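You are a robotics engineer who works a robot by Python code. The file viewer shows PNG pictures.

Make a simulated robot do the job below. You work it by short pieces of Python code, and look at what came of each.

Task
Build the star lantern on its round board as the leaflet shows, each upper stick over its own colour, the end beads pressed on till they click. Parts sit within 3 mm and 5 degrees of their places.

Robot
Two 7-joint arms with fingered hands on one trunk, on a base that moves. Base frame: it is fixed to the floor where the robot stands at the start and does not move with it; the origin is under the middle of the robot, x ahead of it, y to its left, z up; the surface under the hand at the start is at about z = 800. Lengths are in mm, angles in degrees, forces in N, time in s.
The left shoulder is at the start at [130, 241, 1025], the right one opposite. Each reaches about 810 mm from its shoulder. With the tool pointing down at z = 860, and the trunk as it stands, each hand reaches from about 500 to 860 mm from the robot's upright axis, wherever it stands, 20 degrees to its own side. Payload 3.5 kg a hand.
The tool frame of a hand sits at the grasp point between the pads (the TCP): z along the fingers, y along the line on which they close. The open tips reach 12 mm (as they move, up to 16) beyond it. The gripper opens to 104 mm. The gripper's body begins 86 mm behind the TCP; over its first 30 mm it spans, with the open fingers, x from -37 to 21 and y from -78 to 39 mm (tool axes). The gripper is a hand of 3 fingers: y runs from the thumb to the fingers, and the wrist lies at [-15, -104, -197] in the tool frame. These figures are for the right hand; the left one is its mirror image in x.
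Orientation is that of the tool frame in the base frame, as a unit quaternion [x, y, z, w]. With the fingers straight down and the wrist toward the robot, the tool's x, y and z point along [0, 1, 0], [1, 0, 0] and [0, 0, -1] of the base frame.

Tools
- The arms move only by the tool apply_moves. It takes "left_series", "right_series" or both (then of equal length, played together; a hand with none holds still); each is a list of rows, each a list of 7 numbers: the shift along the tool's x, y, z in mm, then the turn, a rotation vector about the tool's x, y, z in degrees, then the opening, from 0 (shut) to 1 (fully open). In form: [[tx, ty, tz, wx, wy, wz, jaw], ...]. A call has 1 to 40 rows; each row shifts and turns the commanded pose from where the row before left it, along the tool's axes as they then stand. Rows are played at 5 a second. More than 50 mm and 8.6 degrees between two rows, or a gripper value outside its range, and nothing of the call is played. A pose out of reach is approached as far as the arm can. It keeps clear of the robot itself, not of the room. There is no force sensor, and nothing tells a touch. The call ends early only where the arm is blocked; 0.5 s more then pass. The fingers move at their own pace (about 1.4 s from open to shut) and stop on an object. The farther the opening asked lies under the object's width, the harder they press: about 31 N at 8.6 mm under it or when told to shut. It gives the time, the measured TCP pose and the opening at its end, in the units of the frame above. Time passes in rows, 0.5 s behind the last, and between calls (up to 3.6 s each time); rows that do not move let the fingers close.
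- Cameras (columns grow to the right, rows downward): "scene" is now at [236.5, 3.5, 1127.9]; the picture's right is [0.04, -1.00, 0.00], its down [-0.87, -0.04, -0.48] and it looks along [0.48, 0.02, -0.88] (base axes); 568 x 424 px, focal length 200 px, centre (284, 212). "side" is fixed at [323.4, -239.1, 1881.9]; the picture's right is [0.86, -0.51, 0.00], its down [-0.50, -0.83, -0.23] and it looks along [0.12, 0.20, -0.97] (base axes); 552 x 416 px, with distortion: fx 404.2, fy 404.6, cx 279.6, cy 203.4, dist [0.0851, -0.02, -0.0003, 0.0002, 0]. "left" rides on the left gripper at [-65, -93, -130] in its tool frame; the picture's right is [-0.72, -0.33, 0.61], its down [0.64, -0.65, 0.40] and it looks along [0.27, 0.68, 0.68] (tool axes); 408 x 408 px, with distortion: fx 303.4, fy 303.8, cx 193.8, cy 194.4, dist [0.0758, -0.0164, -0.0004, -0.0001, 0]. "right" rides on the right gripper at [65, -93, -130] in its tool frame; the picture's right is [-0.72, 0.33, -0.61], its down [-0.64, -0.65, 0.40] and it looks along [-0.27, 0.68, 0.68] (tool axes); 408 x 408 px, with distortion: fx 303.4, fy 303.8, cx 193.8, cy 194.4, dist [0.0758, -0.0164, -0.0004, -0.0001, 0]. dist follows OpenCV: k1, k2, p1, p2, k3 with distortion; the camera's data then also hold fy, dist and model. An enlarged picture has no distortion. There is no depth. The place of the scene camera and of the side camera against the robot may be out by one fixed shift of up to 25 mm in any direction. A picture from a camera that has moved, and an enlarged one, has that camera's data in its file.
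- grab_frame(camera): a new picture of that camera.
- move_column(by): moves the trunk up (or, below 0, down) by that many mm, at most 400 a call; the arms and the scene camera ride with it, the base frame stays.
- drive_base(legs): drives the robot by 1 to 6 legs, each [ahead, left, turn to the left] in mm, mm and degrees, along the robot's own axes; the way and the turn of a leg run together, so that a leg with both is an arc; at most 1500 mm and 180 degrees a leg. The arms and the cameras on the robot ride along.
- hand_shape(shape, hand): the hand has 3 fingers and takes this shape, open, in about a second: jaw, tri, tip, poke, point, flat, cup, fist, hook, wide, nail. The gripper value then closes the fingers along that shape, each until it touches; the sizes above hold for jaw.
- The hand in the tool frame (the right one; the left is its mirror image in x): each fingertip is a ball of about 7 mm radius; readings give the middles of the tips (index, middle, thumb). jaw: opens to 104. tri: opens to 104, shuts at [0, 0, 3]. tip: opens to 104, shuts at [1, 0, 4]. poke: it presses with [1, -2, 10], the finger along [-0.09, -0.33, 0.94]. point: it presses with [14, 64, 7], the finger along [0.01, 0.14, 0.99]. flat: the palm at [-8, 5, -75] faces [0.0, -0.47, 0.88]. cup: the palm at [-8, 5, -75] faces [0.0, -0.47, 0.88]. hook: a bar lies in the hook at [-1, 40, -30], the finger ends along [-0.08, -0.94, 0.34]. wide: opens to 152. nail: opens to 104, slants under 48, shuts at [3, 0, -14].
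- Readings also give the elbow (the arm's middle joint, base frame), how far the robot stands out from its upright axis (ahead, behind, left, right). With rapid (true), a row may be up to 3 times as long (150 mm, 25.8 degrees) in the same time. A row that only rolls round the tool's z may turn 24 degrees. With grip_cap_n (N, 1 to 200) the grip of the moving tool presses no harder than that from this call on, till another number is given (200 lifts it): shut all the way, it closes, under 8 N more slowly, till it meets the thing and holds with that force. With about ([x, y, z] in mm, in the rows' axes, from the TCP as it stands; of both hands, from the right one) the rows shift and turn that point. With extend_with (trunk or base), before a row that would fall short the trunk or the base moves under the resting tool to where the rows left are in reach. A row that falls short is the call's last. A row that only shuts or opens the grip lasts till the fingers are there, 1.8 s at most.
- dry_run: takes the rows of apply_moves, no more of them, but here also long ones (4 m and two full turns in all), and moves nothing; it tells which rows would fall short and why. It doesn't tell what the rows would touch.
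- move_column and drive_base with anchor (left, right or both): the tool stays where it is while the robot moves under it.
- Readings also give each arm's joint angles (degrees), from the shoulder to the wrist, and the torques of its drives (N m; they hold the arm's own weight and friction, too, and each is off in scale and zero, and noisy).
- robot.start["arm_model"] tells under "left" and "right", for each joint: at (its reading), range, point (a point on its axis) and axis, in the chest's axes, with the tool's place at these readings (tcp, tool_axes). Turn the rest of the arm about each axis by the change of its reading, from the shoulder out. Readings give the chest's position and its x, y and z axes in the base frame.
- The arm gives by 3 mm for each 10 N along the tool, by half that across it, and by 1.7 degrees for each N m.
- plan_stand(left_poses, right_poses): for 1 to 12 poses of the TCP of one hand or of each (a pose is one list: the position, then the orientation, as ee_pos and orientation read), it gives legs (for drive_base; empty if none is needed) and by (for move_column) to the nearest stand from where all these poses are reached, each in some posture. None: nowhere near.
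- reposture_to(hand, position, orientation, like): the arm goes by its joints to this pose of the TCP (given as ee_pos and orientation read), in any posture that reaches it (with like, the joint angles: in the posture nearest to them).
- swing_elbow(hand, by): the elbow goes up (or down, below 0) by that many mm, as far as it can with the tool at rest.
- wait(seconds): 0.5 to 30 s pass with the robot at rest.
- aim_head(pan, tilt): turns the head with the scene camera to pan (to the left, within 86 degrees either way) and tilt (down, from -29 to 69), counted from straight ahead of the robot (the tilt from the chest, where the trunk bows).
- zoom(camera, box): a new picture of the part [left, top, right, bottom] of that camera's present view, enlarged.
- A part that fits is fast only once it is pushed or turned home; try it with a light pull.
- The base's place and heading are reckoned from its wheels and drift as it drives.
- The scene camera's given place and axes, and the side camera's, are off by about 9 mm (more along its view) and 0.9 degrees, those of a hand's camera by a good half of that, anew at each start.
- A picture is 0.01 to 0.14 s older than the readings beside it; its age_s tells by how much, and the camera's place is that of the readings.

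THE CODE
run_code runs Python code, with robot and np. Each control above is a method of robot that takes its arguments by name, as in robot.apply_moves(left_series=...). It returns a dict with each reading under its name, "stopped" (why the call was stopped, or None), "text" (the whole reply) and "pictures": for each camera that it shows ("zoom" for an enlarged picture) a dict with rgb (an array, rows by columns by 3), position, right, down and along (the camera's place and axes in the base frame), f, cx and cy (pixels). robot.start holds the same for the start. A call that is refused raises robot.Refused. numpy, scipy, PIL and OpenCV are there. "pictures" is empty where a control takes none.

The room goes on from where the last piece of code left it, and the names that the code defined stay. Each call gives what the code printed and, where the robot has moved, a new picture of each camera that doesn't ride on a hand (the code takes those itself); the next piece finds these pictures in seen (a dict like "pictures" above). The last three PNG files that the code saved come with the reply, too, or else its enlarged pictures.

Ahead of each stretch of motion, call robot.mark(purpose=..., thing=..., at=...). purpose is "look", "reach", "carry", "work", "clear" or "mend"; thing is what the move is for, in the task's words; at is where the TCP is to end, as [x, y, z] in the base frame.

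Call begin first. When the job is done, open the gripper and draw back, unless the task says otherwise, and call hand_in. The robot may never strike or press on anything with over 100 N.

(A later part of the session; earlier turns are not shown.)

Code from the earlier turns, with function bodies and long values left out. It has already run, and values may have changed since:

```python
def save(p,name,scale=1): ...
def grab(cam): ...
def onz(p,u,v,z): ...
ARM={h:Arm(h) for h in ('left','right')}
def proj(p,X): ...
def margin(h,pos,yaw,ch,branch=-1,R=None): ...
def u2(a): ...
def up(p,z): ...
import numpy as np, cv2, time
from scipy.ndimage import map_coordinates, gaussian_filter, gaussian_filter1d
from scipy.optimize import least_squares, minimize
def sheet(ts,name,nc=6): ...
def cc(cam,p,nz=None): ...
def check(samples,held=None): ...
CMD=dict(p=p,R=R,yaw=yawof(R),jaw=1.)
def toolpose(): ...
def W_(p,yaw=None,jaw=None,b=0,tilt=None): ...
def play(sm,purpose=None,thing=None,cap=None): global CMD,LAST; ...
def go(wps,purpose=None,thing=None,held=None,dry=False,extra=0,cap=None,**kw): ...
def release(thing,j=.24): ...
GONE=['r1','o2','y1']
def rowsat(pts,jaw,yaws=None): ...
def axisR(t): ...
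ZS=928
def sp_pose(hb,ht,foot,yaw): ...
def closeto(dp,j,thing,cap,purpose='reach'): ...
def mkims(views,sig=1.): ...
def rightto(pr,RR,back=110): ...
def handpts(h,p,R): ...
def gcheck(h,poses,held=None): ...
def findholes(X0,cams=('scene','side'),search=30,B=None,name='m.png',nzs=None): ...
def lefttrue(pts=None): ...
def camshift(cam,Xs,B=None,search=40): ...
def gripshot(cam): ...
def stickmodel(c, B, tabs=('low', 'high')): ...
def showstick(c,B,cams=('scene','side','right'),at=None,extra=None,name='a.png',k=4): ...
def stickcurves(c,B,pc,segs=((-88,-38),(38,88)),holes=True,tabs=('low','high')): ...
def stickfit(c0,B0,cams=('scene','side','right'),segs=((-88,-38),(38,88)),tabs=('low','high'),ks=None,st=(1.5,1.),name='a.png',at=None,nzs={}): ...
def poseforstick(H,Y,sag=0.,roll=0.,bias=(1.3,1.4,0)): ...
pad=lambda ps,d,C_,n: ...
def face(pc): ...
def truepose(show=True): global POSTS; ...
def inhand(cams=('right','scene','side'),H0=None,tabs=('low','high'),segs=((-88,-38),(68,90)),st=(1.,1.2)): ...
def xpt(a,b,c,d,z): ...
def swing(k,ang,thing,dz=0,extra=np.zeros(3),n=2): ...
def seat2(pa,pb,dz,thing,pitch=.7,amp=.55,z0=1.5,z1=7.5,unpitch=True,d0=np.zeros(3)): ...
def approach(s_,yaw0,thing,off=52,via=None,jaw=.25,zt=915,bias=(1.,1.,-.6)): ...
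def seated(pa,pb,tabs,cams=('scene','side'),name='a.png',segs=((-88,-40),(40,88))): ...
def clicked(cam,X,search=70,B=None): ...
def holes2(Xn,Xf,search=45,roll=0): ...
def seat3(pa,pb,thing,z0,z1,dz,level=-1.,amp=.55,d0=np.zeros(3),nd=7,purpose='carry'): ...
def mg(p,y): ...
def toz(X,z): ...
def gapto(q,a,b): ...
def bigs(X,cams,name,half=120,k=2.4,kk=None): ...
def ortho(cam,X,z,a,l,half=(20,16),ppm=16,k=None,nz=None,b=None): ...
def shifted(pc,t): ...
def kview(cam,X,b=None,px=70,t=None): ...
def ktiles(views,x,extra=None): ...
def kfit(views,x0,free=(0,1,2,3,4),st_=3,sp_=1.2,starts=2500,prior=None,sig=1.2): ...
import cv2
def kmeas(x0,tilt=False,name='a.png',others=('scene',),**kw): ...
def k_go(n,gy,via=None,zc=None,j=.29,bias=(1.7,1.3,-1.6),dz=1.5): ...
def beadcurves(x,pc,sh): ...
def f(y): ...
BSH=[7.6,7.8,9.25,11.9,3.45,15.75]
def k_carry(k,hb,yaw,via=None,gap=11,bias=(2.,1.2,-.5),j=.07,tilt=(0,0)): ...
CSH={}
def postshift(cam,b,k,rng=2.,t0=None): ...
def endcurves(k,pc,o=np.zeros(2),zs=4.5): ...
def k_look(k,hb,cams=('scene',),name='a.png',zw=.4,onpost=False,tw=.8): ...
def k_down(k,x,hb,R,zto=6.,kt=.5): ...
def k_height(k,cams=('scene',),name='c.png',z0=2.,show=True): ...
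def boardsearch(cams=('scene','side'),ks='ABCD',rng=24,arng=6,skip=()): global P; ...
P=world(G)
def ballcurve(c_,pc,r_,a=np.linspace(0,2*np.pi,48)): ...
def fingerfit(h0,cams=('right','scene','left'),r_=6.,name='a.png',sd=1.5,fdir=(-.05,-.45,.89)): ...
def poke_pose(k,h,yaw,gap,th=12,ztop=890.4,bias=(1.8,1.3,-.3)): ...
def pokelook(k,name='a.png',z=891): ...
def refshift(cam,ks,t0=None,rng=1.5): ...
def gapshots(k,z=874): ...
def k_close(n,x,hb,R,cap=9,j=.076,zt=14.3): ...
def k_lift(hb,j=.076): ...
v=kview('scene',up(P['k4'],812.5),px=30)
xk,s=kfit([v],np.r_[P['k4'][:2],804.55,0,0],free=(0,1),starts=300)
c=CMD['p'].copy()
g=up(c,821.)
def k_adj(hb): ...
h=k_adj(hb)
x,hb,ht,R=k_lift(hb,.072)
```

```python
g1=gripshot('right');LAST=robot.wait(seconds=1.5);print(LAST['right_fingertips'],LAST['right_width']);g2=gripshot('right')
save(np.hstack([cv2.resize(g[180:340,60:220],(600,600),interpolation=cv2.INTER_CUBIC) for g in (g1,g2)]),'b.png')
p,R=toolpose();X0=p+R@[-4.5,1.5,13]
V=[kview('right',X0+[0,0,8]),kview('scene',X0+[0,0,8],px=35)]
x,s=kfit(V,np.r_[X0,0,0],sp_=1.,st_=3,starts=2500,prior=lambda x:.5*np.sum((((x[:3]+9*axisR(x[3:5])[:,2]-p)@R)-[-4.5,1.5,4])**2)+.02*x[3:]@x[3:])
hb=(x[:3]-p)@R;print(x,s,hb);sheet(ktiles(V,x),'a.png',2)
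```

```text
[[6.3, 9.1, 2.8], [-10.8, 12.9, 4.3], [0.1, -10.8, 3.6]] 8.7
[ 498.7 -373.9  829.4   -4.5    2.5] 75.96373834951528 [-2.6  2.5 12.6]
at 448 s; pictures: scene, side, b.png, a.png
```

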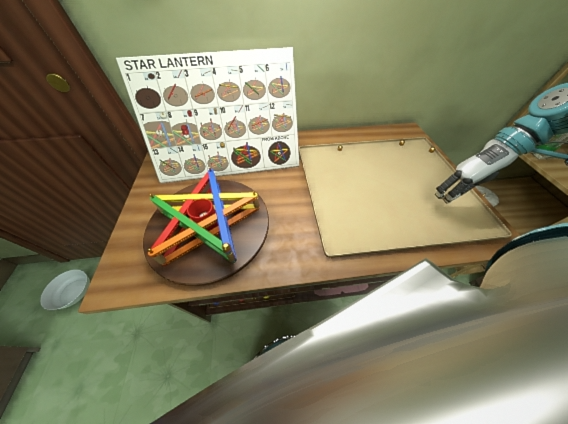

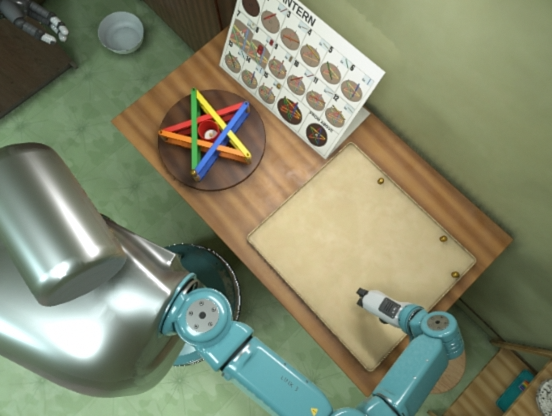

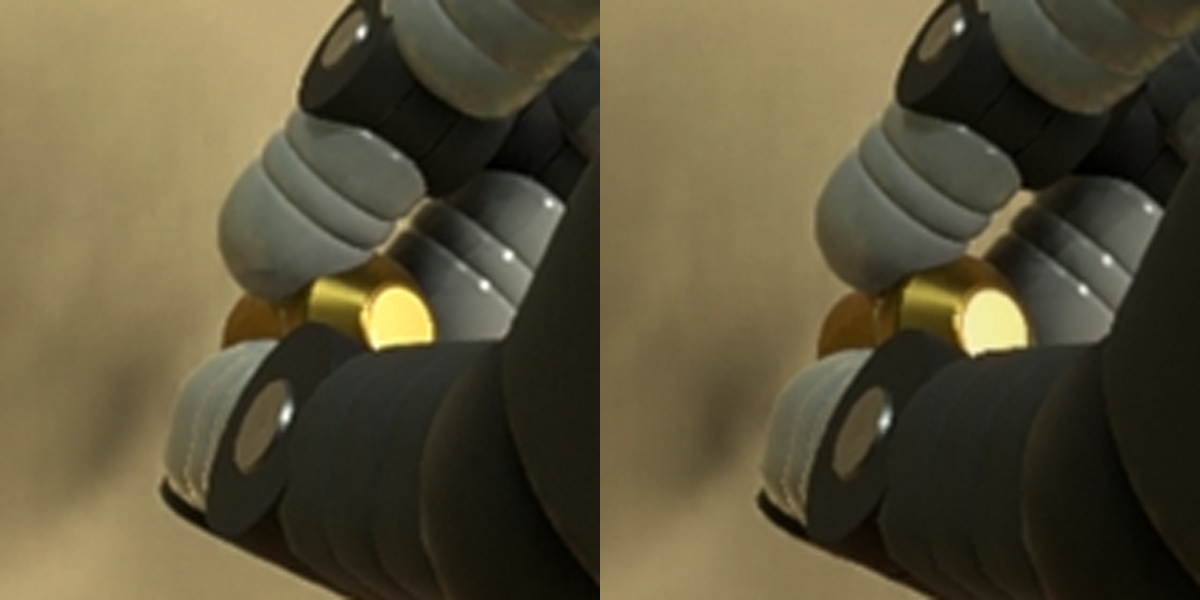

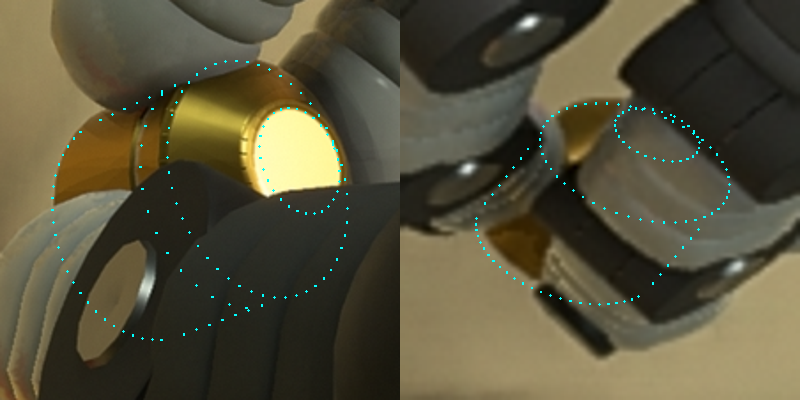

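```python
ht=hb+15.9*axisR(x[3:5])[:,2]@R;print(hb,ht)
_,t=sp_pose(hb,ht,np.zeros(3),125);print(t)
k_carry('B',hb,125,j=.072,tilt=t*.6,gap=10)
x,hb,R=k_look('B',hb,cams=('scene',))
```

```text
[-2.6  2.5 12.6] [-3.6  3.4 -3.2]
[ 5.  -1.3]
rows 24 t 453.7 stopped None | cmd [274.18 279.29 904.28] 125.0 meas-cmd [ 1.72  1.41 -1.08] [-0.06  0.14  0.17] w 7.5 
  tips [[6.0, 8.0, 3.0], [-10.8, 12.9, 4.3], [0.4, -11.7, 3.4]] q [96.4, 10.0, -89.6, 95.9, 88.8, -51.0, -9.4] chest [37.6, -10.1, 1129.8]
scene shift [0.31 0.64 0.61] 21.5
hand shift [1.73 0.46 1.11] (alone [1.69 0.76 0.54] ) | foot-post [ 2.68  0.4  22.07] tilt [ 4.58 -0.68] tool foot [-3.5   1.55 11.25] score 107.9
at 454 s; pictures: scene, side, a.png
```

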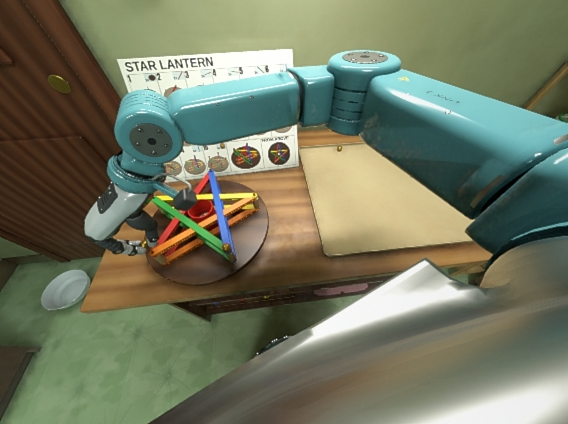

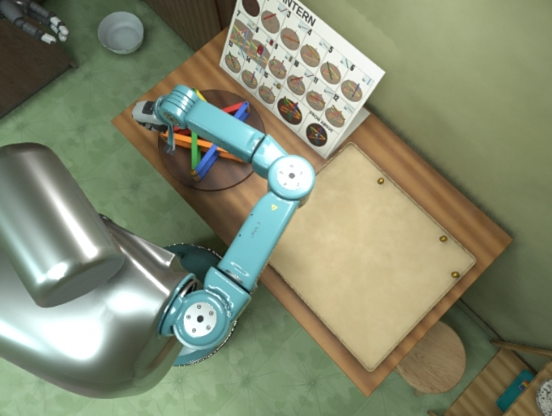

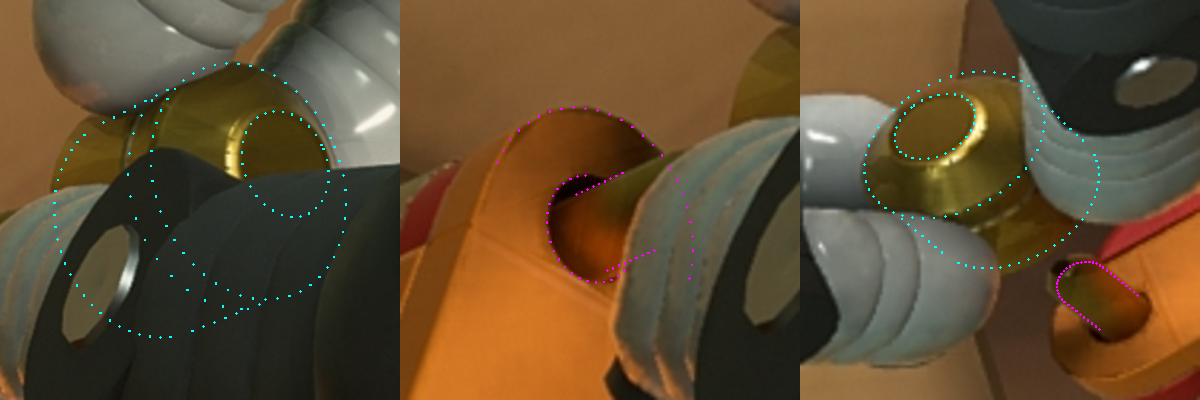

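```python
from scipy.ndimage import binary_dilation,binary_opening
mk0=mkims
def mkims_m(views,sig=1.):
    out=[]
    for (z,pc),(gx,gy,_) in zip(views,mk0(views,sig)):
        im=gaussian_filter(z['rgb'].astype(float),(1.2,1.2,0));mx=im.max(2);sat=(mx-im[...,2])/(mx+6)
        grey=(sat<.30)&(mx<225)&(im[...,2]<im[...,0]*1.5+10)
        grey=binary_dilation(binary_opening(grey,iterations=3),iterations=4)
        w=gaussian_filter(1.-grey,1.)[...,None];out.append((gx*w,gy*w,pc))
    return out
mkims=mkims_m
x,hb,R=k_look('B',hb,cams=('scene',),zw=.2)
v=kview('right',x[:3]+[0,0,6],px=60);v2=kview('scene',x[:3],px=50)
save(np.hstack([cv2.resize((np.abs(i[0]).sum(2)+np.abs(i[1]).sum(2)).clip(0,.4)[...,None].repeat(3,2)*637,(600,600)).astype(np.uint8) for i in mkims([v,v2])]),'b.png')
mkims=mk0
```

```text
scene shift [0.31 0.63 0.61] 21.5
hand shift [1.72 0.74 0.81] (alone [1.71 0.86 0.63] ) | foot-post [ 3.09 -0.87 21.7 ] tilt [ 0.05 -2.17] tool foot [-2.95  0.03 11.24] score 71.0
at 454 s; pictures: a.png, b.png
```

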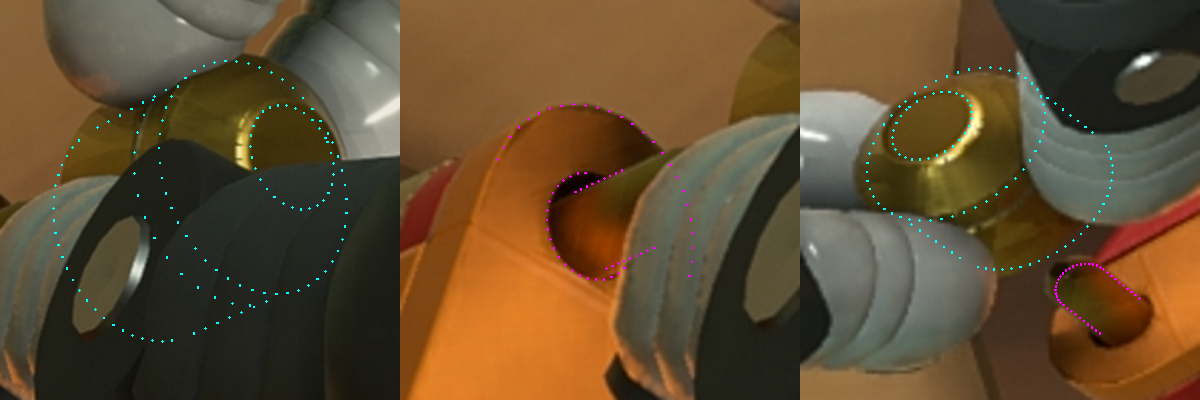

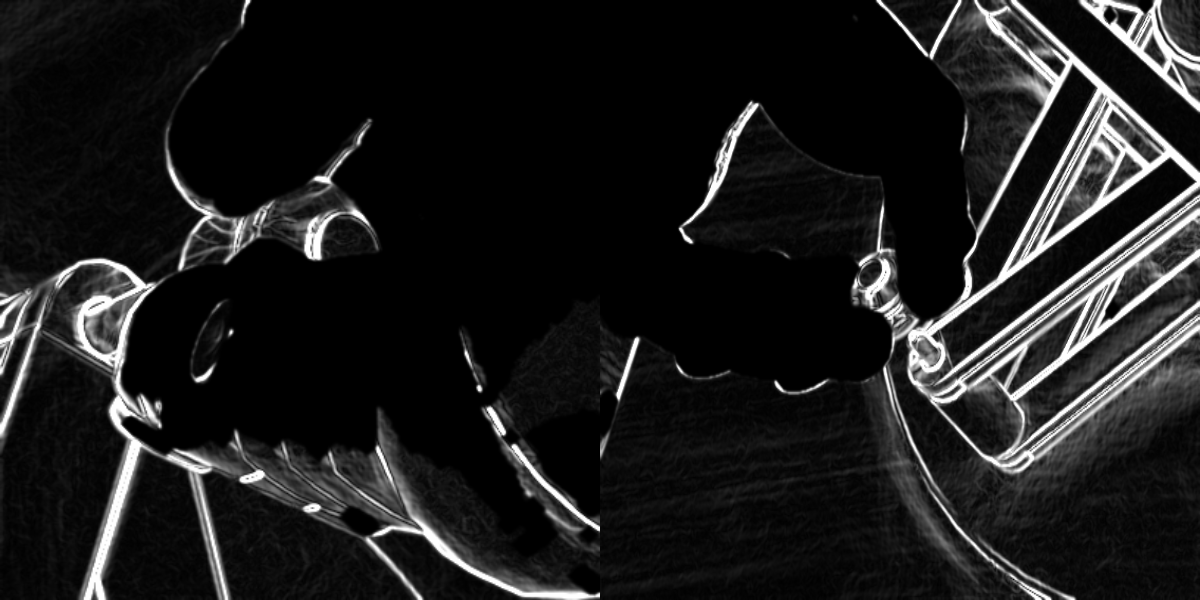

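```python
def kbig(k,x,cams=('right','scene'),name='a.png',span=13,zc=7,N=640):
    global KB
    KB={};ts=[]
    for cam in cams:
        X_=x[:3]+[0,0,zc];v=kview(cam,X_,px=60 if cam=='right' else 50,t=CSH.get(cam+k) if cam!='right' else None);z_,pc=v
        hf=pc['f']*span/((X_-pc['position'])@pc['along']);c=proj(pc,X_)[0];s=N/(2*hf)
        M=np.array([[s,0,-(c[0]-hf)*s],[0,s,-(c[1]-hf)*s]]);im=cv2.warpAffine(np.ascontiguousarray(z_['rgb']),M,(N,N),flags=cv2.INTER_CUBIC)
        im=(255*(im/255.)**.65).astype(np.uint8);KB[cam]=(pc,M,im);ts.append(im)
    save(np.hstack(ts),name)
kbig('B',x)
```

```text
at 454 s; pictures: a.png
```

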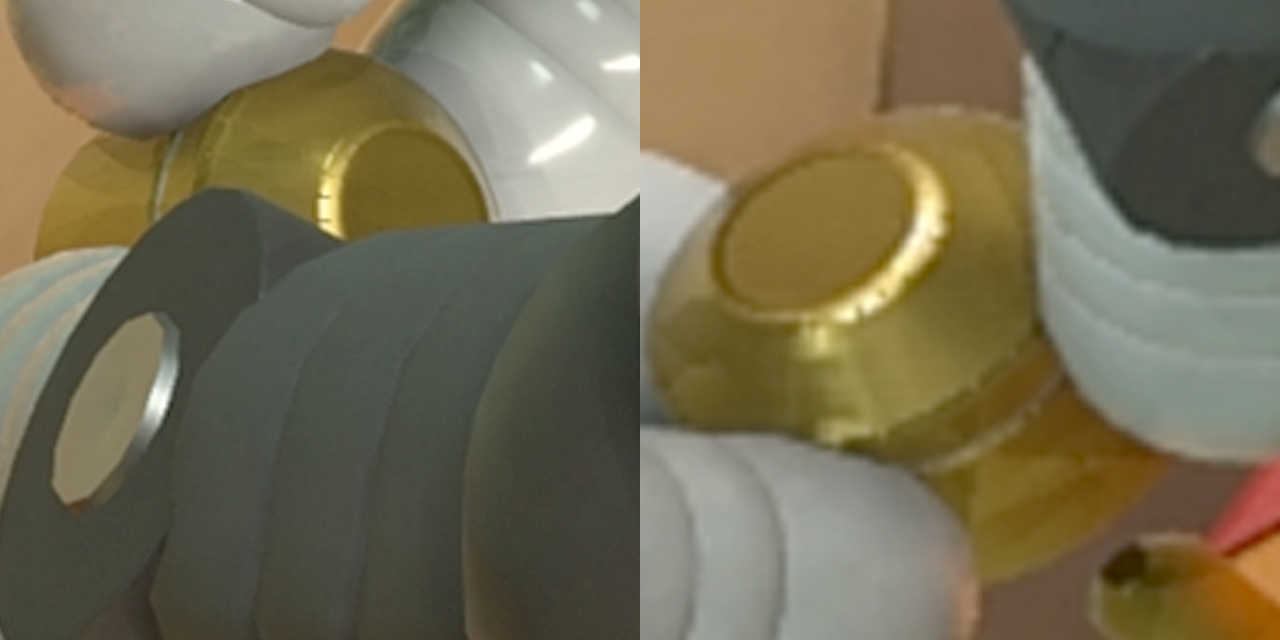

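```python
def kclick(k,pts,x0,t0,name='b.png',ts_=.5):
    a=np.linspace(0,2*np.pi,400)
    C={'foot':(BSH[0],0),'seam':(BSH[1],BSH[2]),'sh':(BSH[1],BSH[3]),'top':(BSH[4],BSH[5])}
    def cur(w,cam,n):
        pc,M,_=KB[cam];pc=shifted(pc,w[5:8]) if cam=='right' else pc;r_,z_=C[n];A=axisR(w[3:5])
        q=proj(pc,w[:3]+np.c_[r_*np.cos(a),r_*np.sin(a),z_+0*a]@A.T);return q@M[:,:2].T+M[:,2]
    def res(w):
        o=[]
        for cam in pts:
            for n,L in pts[cam].items():
                q=cur(w,cam,n);d=np.gradient(q,axis=0);nr=np.c_[-d[:,1],d[:,0]]/np.linalg.norm(d,axis=1)[:,None]
                for u in np.array(L,float):
                    i=np.argmin(np.linalg.norm(q-u,axis=1));o.append((u-q[i])@nr[i]/4.)
        return np.r_[o,(w[5:8]-t0)/ts_]
    s=least_squares(res,np.r_[x0,t0],diff_step=None,x_scale=1.,loss='soft_l1');w=s.x
    ims=[]
    for cam in KB:
        im=KB[cam][2].copy()
        for n in C:
            for u in cur(w,cam,n)[::4]: cv2.circle(im,(int(u[0]),int(u[1])),1,(0,255,255),-1)
        ims.append(im)
    save(np.hstack(ims),name);p,R=toolpose();hb=(w[:3]-w[5:8]-p)@R
    with np.printoptions(precision=2): print('foot-post',w[:3]-up(P[k+'t'],871.2),'tilt',w[3:5],'hand shift',w[5:8],'tool foot',hb,'rms px',4*np.sqrt(np.mean(s.fun[:-3]**2)))
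    return w[:5],hb,R
pts={'right':{'foot':[(35,255),(38,222),(55,178),(80,147)],'seam':[(157,208),(163,170),(175,135)],'top':[(342,215),(348,175),(370,140),(405,128),(450,150),(480,200)],'sh':[(335,50),(385,62),(440,105)]},
'scene':{'foot':[(345,585),(400,567),(460,530),(520,475)],'seam':[(285,468),(350,440),(415,385)],'top':[(80,255),(110,200),(160,163),(225,150),(268,185),(255,245),(200,295),(140,307)],'sh':[(8,340),(30,280),(15,395),(270,108),(340,115)]}}
x,hb,R=kclick('B',pts,x,np.array([1.7,.7,.7]))
```

```text
foot-post [ 1.84  0.5  21.87] tilt [3.58 2.21] hand shift [1.74 0.96 0.99] tool foot [-2.58  1.71 11.3 ] rms px 3.2626355803669687
at 454 s; pictures: b.png
```

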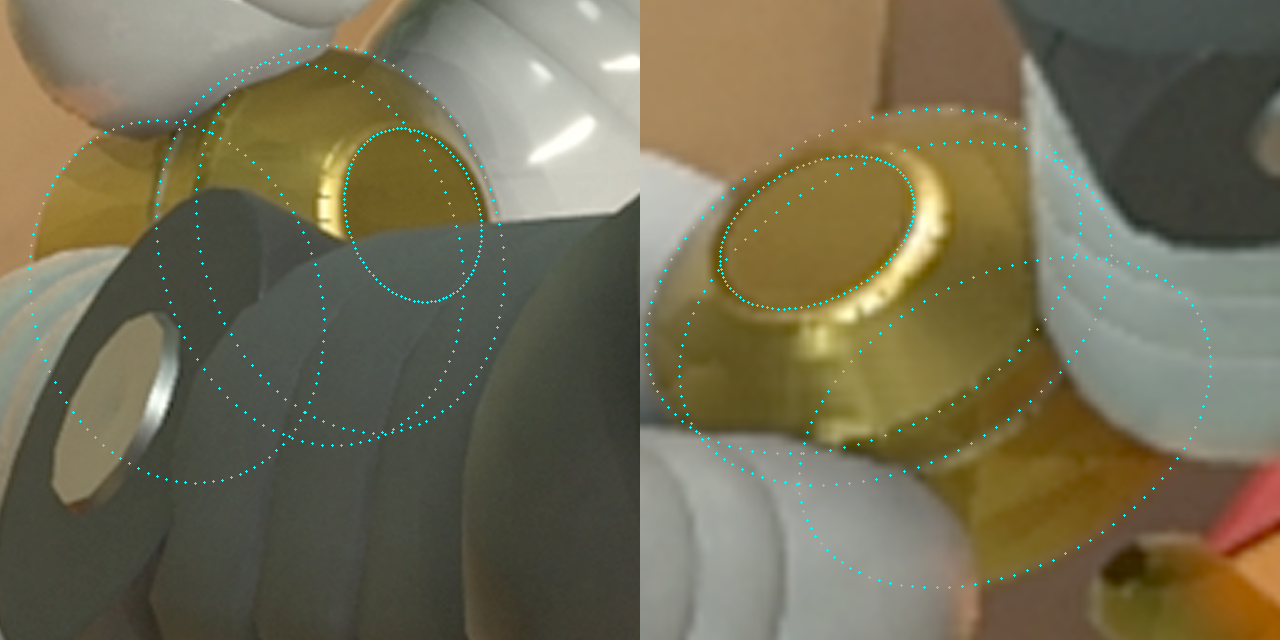

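```python
k_down('B',x,hb,R,zto=6.5,kt=.85)
x2,hb2,R=k_look('B',hb,onpost=True,zw=.2)
kbig('B',x2,name='b.png',span=16)
```

```text
corr [-2.2  0.1  0. ] [-3.  -1.9]
rows 6 t 455.4 stopped None | cmd [271.98 279.38 888.91] 125.0 meas-cmd [ 2.12  1.32 -0.41] [ 0.16 -0.07 -0.08] w 7.0 
  tips [[6.3, 9.1, 2.8], [-11.2, 11.8, 3.2], [0.4, -11.7, 3.4]] q [96.5, 7.6, -91.5, 94.2, 87.3, -52.7, -7.7] chest [37.6, -10.1, 1129.8]
scene shift [0.31 0.63 0.61] 0
hand shift [0.7  0.26 0.6 ] (alone [0. 0. 0.] ) | foot-post [-0.62 -1.77  7.73] tilt [-0.31  0.36] tool foot [-2.    0.88 10.24] score 86.0
at 455 s; pictures: scene, side, a.png, b.png
```

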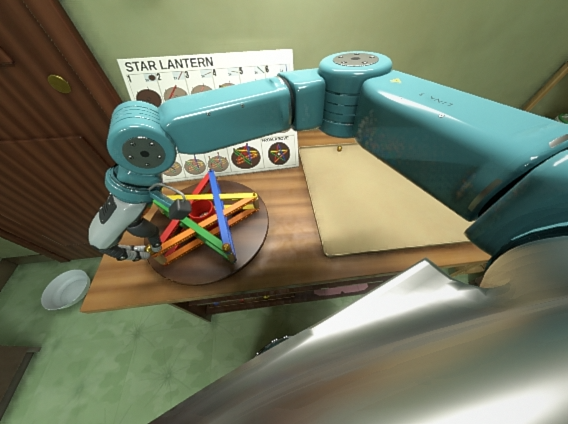

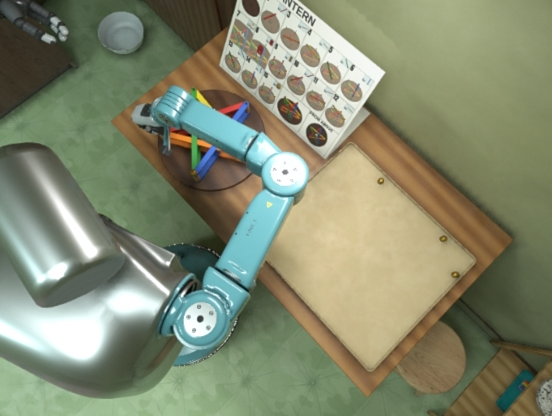

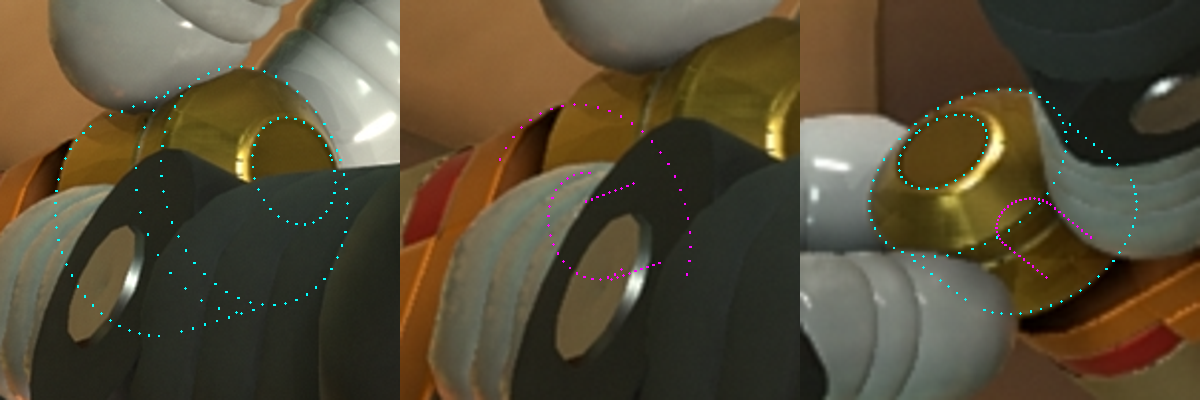

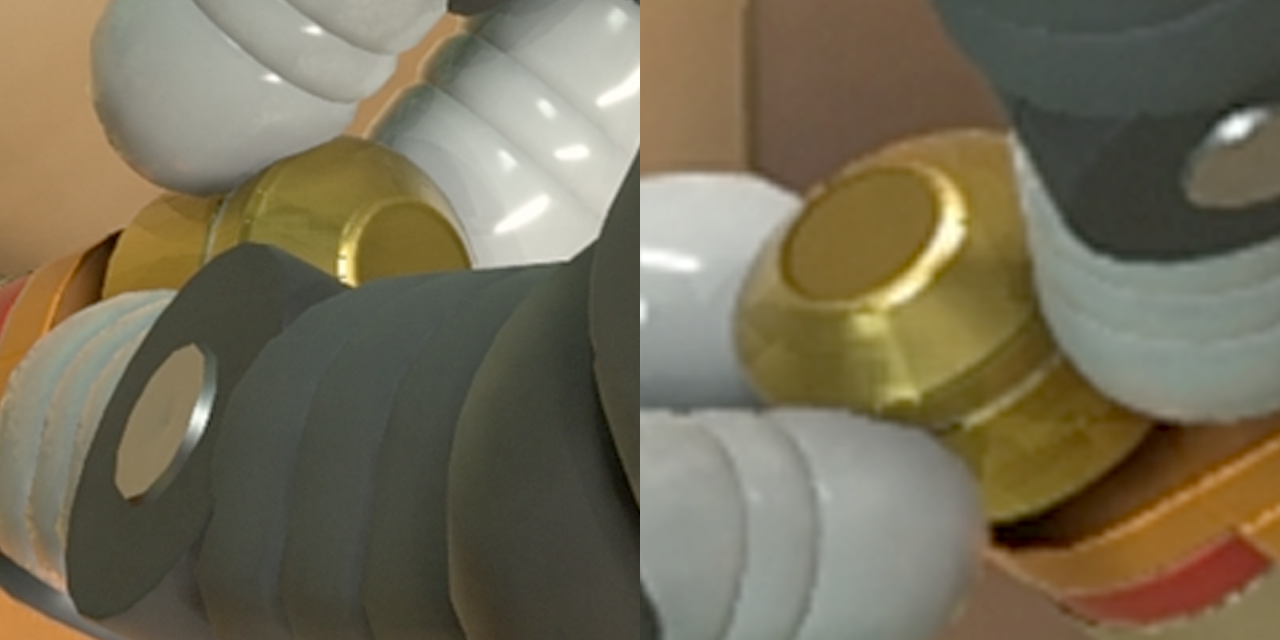

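```python
c=CMD['p']+[.2,.6,0]
play(rowsat([c-[0,0,1.4],c-[0,0,2.8]],CMD['jaw']),'carry','brass bead')
x2,hb2,R=k_look('B',hb,onpost=True,zw=.2)
kbig('B',x2,name='b.png',span=16)
```

```text
rows 2 t 456.4 stopped None | cmd [272.18 279.98 886.11] 125.0 meas-cmd [ 0.92  0.82 -1.51] [ 0.16 -0.07 -0.08] w 8.4 
  tips [[5.8, 9.0, 3.5], [-10.2, 13.4, 5.0], [0.4, -11.7, 3.4]] q [96.3, 7.5, -91.6, 94.0, 87.1, -52.6, -7.8] chest [37.6, -10.1, 1129.8]
scene shift [0.31 0.63 0.61] 0
hand shift [ 0.48 -0.26  0.59] (alone [0. 0. 0.] ) | foot-post [ 0.17 -0.25  4.57] tilt [-0.86 -1.23] tool foot [-4.78  1.3   9.58] score 90.3
at 456 s; pictures: scene, side, a.png, b.png
```

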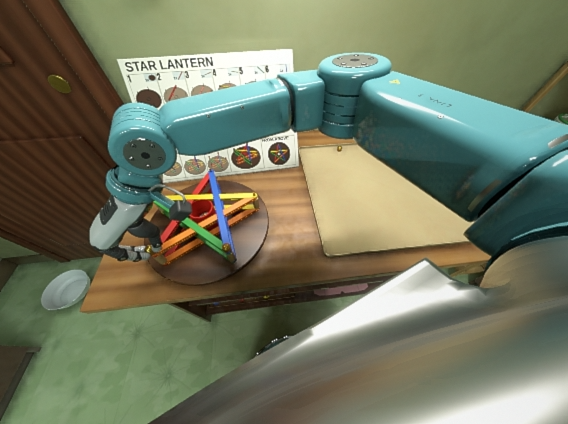

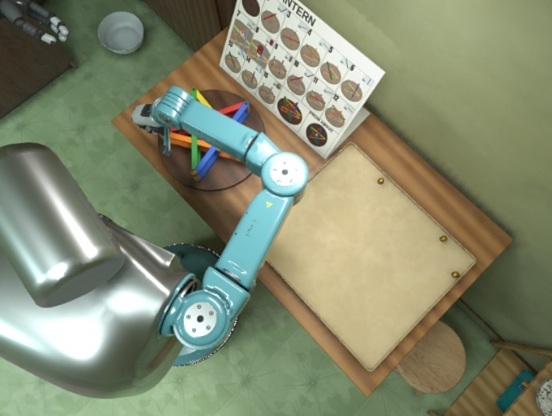

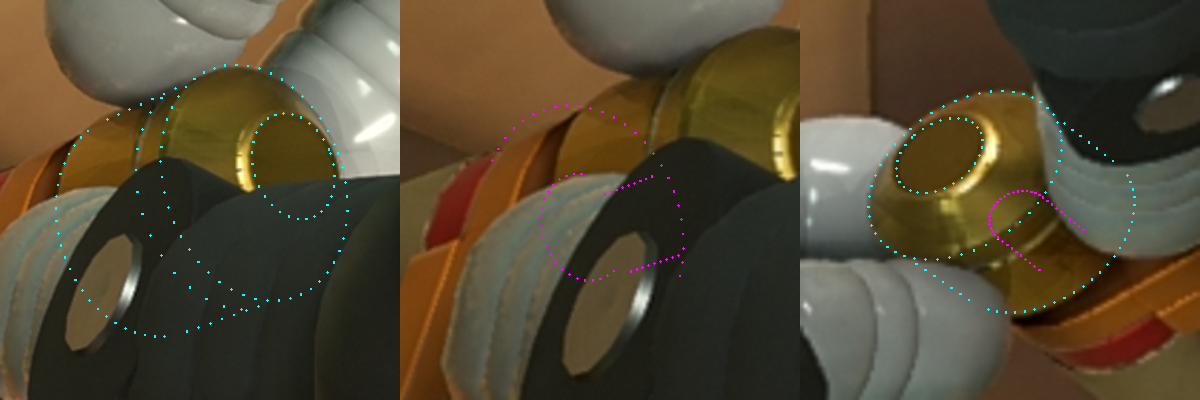

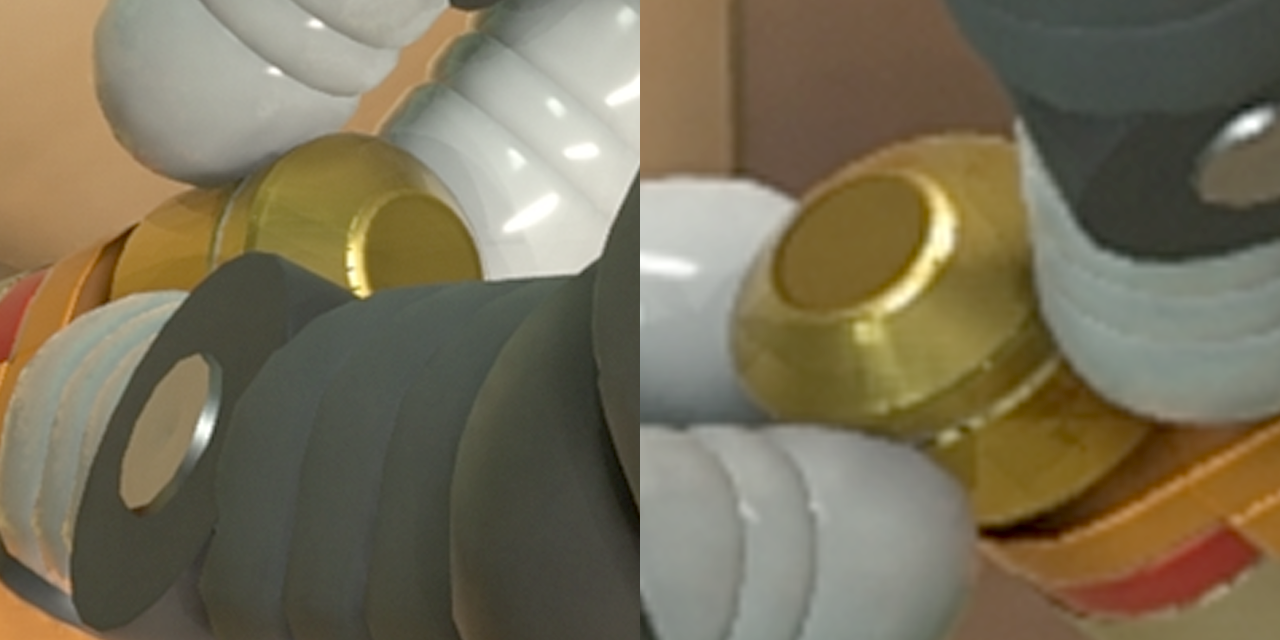

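```python
release('brass bead',.21)
k_height('B',cams=('scene',),show=False)
ims=[]
for n in ('k1','k2','k3'):
    im=ortho('side',up(P[n],813),813,np.array([1.,0,0]),np.array([0,1.,0]),half=(50,50),ppm=4.5,k=5)
    for r_ in (20,30,40): cv2.circle(im,(225,225),int(r_*4.5),(255,0,255),1)
    ims.append(im)
save(np.hstack(ims),'a.png')
```

```text
rows 1 t 457.7 stopped None | cmd [272.18 279.98 886.11] 125.0 meas-cmd [ 1.02  0.82 -1.61] [ 0.16 -0.07 -0.08] w 20.3 
  tips [[7.0, 16.8, 4.1], [-11.8, 17.7, 4.5], [0.6, -18.2, 2.7]] q [96.3, 7.5, -91.6, 94.0, 87.1, -52.6, -7.8] chest [37.6, -10.1, 1129.8]
B foot above stick [ 4.47  0.05 -0.05 -0.18  0.07] score 55.9
at 458 s; pictures: scene, side, a.png
```

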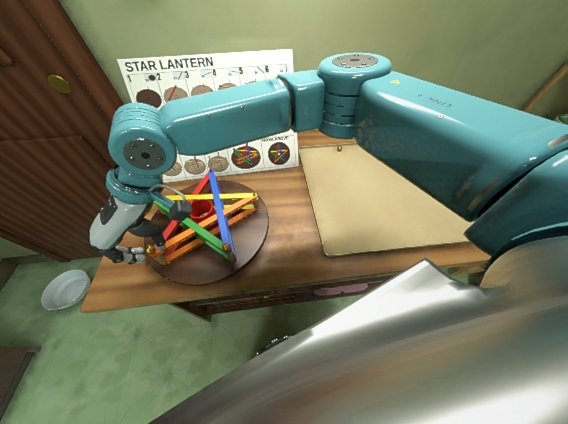

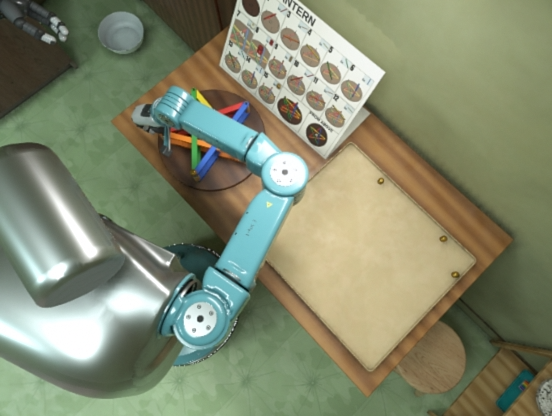

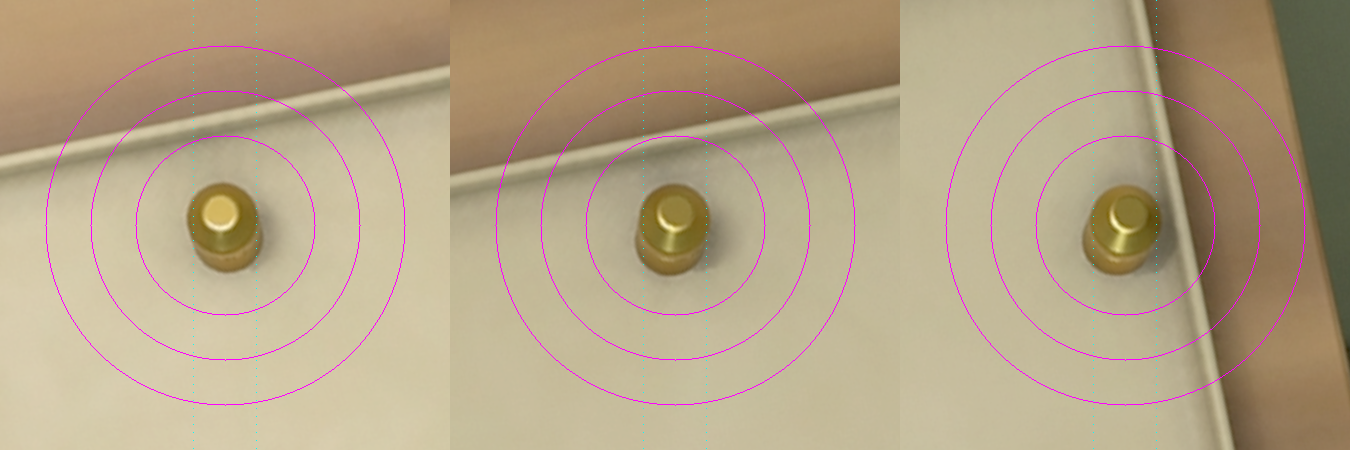

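```python
RIM={'k1':(11.4,22.5),'k2':(11.4,19.),'k3':(-78.6,11.3)}
def rimclear(n,yaw,j,bx=-2.,by=1.):
    a,dd=RIM[n];nv=np.array([np.cos(np.radians(a-yaw-90)),np.cos(np.radians(a-yaw))]);o=[]
    for Y in (7+52*j,11.5):
        for tp_ in ((6,Y),(-11,Y),(0,-Y-1)): o.append(dd-((np.array(tp_)-[bx,by])@nv+7))
    return round(min(o),1)
chn=(np.array(LAST['chest position']),np.array(LAST['chest axes']).T)
for n,ys in (('k1',(80,88,96,104)),('k2',(-100,-90,-80,-72,-65,-50,45,50,55)),('k3',(20,26,30,34,38))):
    print(n,[(y,float(mg(up(P[n],819),y)),float(mg(up(P[n],900),y)),float(rimclear(n,y,.19,-4.2 if n=='k3' else -2))) for y in ys])
print(margin('right',up(P['k2'],819),-79,chn),margin('right',up(P['k2'],819),0,chn),margin('right',up(P['k1'],819),96,chn),sep='\n')
print(ARM['right'].keys() if isinstance(ARM['right'],dict) else type(ARM['right']), [j['range'] for j in robot.start['arm_model']['right']['joints']] if 'joints' in robot.start['arm_model']['right'] else robot.start['arm_model']['right'])
```

```text
k1 [(80, 50.7, 46.6, 1.3), (88, 42.6, 41.6, 3.1), (96, 30.9, 35.2, 5.0), (104, -1.0, 26.3, 7.0)]
k2 [(-100, -1.0, -1.0, 3.2), (-90, 21.6, 33.7, 6.2), (-80, 39.9, 37.5, 4.3), (-72, 39.1, 36.6, 2.2), (-65, 39.9, 36.3, 0.5), (-50, 46.6, 37.3, -2.6), (45, 27.2, 37.0, -6.2), (50, -1.0, 28.2, -6.0), (55, -1.0, -1.0, -5.7)]
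k3 [(20, 49.8, 55.3, -0.9), (26, 43.9, 50.1, 0.4), (30, 39.2, 46.1, 1.2), (34, 33.3, 41.4, 0.9), (38, 25.4, 35.8, -0.4)]
(np.float64(39.735952259547446), (array([ 76.8,  16.7,  64.4,  43.2, -82.3, -73.8,  61.6]), array([ 462.2, -160.1, 1020. ])))
(np.float64(65.57147493774886), (array([ 64.2,  79.7, -66.6,  67.6,  72.3, -41.1,  28. ]), array([ 396.2, -414.1, 1086.9])))
(np.float64(30.90120914052912), (array([ 87. ,  49.5, -86.7,  32.9, 129.4, -75. , -90.1]), array([ 472.6, -270.2, 1073.3])))
<class 'Arm'> {'at': [105.66, 71.25, -28.65, 133.04, 97.52, -115.16, 56.94], 'range': [[-66.0, 170.0], [-23.0, 147.0], [-147.0, 147.0], [2.0, 144.0], [-164.0, 164.0], [-115.0, 115.0], [-172.0, 172.0]], 'point': [[20.0, -173.5, 0.0], [20.0, -240.5, 0.0], [48.0, -326.2, 7.8], [119.1, -521.7, 54.0], [123.8, -470.9, 132.5], [111.5, -327.3, 255.1], [156.5, -327.3, 223.5]], 'axis': [[0.0, -1.0, 0.0], [0.2699, 0.0, -0.9629], [0.3096, -0.9469, 0.0868], [-0.9295, -0.2821, 0.2375], [-0.0648, 0.759, 0.6479], [0.4815, -0.5449, 0.6865], [0.8186, -0.0001, -0.5743]], 'slides': [False, False, False, False, False, False, False], 'tcp': [271.6, -312.2, 99.7], 'tool_axes': [[-0.0004, 1.0, -0.0007], [0.9513, 0.0006, 0.3082], [0.3082, -0.0005, -0.9513]]}
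at 458 s; pictures: none, as the robot has not moved
```

```python
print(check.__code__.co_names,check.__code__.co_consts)
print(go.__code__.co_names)
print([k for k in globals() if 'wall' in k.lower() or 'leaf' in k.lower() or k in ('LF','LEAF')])
bd=grab('side');bs=grab('scene')
z1=robot.zoom(camera='side',box=[400,200,552,360])['pictures']['zoom'];z2=robot.zoom(camera='side',box=[170,0,330,120])['pictures']['zoom']
save((255*(z1['rgb']/255.)**.7).astype(np.uint8),'a.png');save((255*(z2['rgb']/255.)**.7).astype(np.uint8),'b.png');print(z1['rgb'].shape,z2['rgb'].shape)
```

```text
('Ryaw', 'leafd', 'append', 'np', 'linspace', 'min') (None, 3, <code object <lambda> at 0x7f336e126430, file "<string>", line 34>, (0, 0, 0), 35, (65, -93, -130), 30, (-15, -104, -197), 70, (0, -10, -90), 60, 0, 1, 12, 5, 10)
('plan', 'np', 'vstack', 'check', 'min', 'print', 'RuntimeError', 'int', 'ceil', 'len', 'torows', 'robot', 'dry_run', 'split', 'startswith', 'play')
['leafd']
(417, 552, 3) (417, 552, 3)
at 458 s; pictures: a.png, b.png
```

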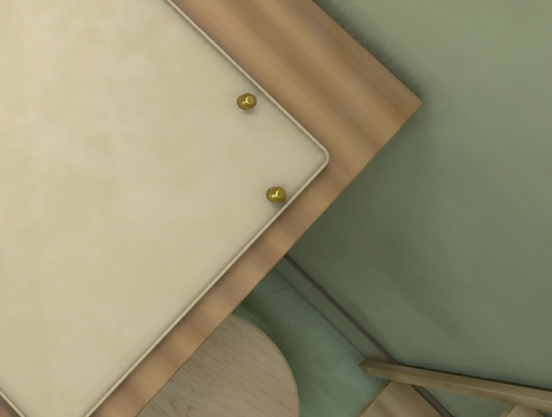

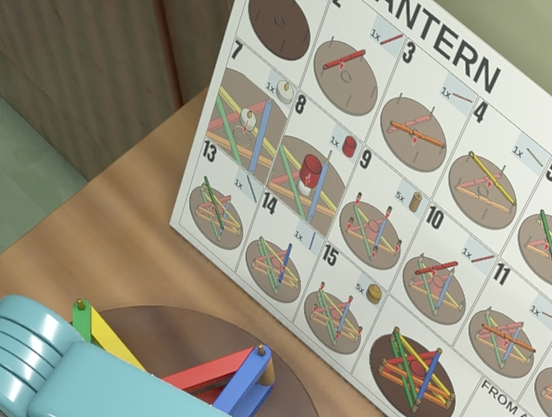

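```python
pc=cc('side',z1);nW=u2(11.4)
for lab,uv,z in (('table corner',(422,101),800),('table edge',(316,0),800),('skirting top',(287,257),80),('skirting top',(380,347),80),('skirting foot',(275,272),0),('skirting foot',(362,358),0),('rim',(172,0),814),('rim',(322,146),814)):
    q=onz(pc,uv[0],uv[1],z);print(lab,q.round(0),'beyond k2',round((q-P['k2'])@nW,1))
```

```text
table corner [ 921. -435.  800.] beyond k2 134.7
table edge [ 895. -294.  800.] beyond k2 136.5
skirting top [ 977. -646.   80.] beyond k2 147.6
skirting top [1018. -837.   80.] beyond k2 149.9
skirting foot [ 974. -672.    0.] beyond k2 139.4
skirting foot [1013. -861.    0.] beyond k2 139.9
rim [ 762. -216.  814.] beyond k2 21.6
rim [ 800. -415.  814.] beyond k2 19.9
at 458 s; pictures: none, as the robot has not moved
```

```python
def k_go(n,gy,via=None,j=.22,bias=(1.7,1.3,-1.),zz=819.5,bx=-1.6,by=1.2,dry=False,**kw):
    gp=up(P[n],zz)-bx*u2(gy+90)-by*u2(gy);c=CMD['p'];g=gp-np.array(bias)
    wps=[W_(up(c,c[2]+22),jaw=CMD['jaw'],b=8),W_(up(c,ZS+6),tilt=[0,0],b=14)]+(via or [])+[W_(up(g,895),gy,j,b=45),W_(g,gy,j)]
    r=go(wps,'reach','brass bead',vend=6,dry=dry,**kw)
    if dry: return r
    return kmeas(np.r_[P[n][:2],805.,0,0],sp_=1.5,prior=lambda x:.3*(x[2]-805.3)**2)
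x,hb,ht,R=k_go('k1',92,via=[W_([530,-40,ZS+6],102,.22,b=90)])
```

```text
rows 22 t 462.5 stopped None | cmd [ 713.88 -127.57  820.5 ] 92.0 meas-cmd [ 0.52  0.27 -0.6 ] [ 0.11  0.   -0.17] w 22.1 
  tips [[6.2, 18.3, 4.3], [-11.8, 17.7, 4.5], [-0.7, -18.5, 2.8]] q [82.7, 53.8, -77.4, 42.0, 121.9, -71.6, -81.9] chest [37.7, -10.0, 1129.5]
bead [ 716.48 -125.23  806.65    0.      0.  ] score 45.8 tool foot [-2.15  1.98 13.25] top [-2.15  2.01 -2.65]
at 462 s; pictures: scene, side, a.png
```

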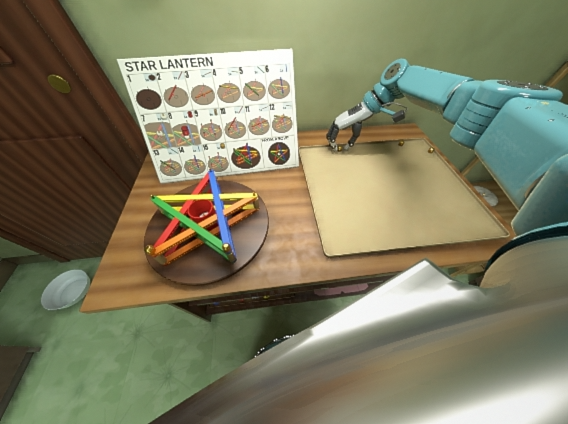

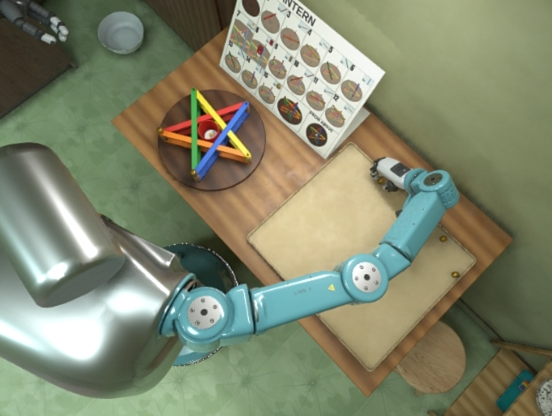

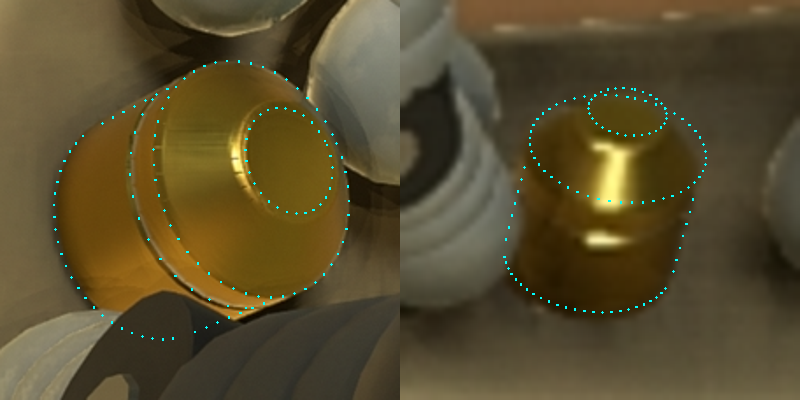

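```python
def k_close(n,hb,R,cap=9,j=.074,tg=(-1.3,1.3,12.6)):
    d=R@(hb-np.array(tg));print('shift',d)
    if np.linalg.norm(d)<.9: d*=0
    if n not in GONE: GONE.append(n)
    closeto(d,j,'brass bead',cap)
k_close('k1',hb,R)
x,hb,ht,R=k_lift(np.array([-1.8,.5,12.6]),.074)
```

```text
shift [ 0.8  0.7 -0.6]
rows 3 t 463.7 stopped None | cmd [ 714.7  -126.86  819.85] 92.0 meas-cmd [ 1.    1.26 -1.25] [ 0.23  0.12 -0.17] w 10.9 
  tips [[5.9, 13.1, 3.6], [-11.3, 11.8, 3.7], [0.0, -11.9, 2.5]] q [82.7, 53.3, -77.3, 41.2, 121.9, -71.8, -82.1] chest [37.7, -10.0, 1129.5]
rows 3 t 464.8 stopped None | cmd [ 714.7  -126.86  844.85] 92.0 meas-cmd [ 1.6   0.96 -1.65] [ 0.23  0.12 -0.17] w 11.4 
  tips [[6.4, 13.6, 2.8], [-11.3, 11.8, 3.7], [0.0, -11.9, 2.5]] q [85.2, 55.2, -76.9, 44.4, 120.3, -73.4, -78.9] chest [37.8, -10.1, 1129.5]
bead [ 716.96 -124.52  830.57   -3.49    0.62] score 34.6 tool foot [-0.73  1.31 12.63] top [-0.9   2.33 -3.23]
at 465 s; pictures: scene, side, a.png
```

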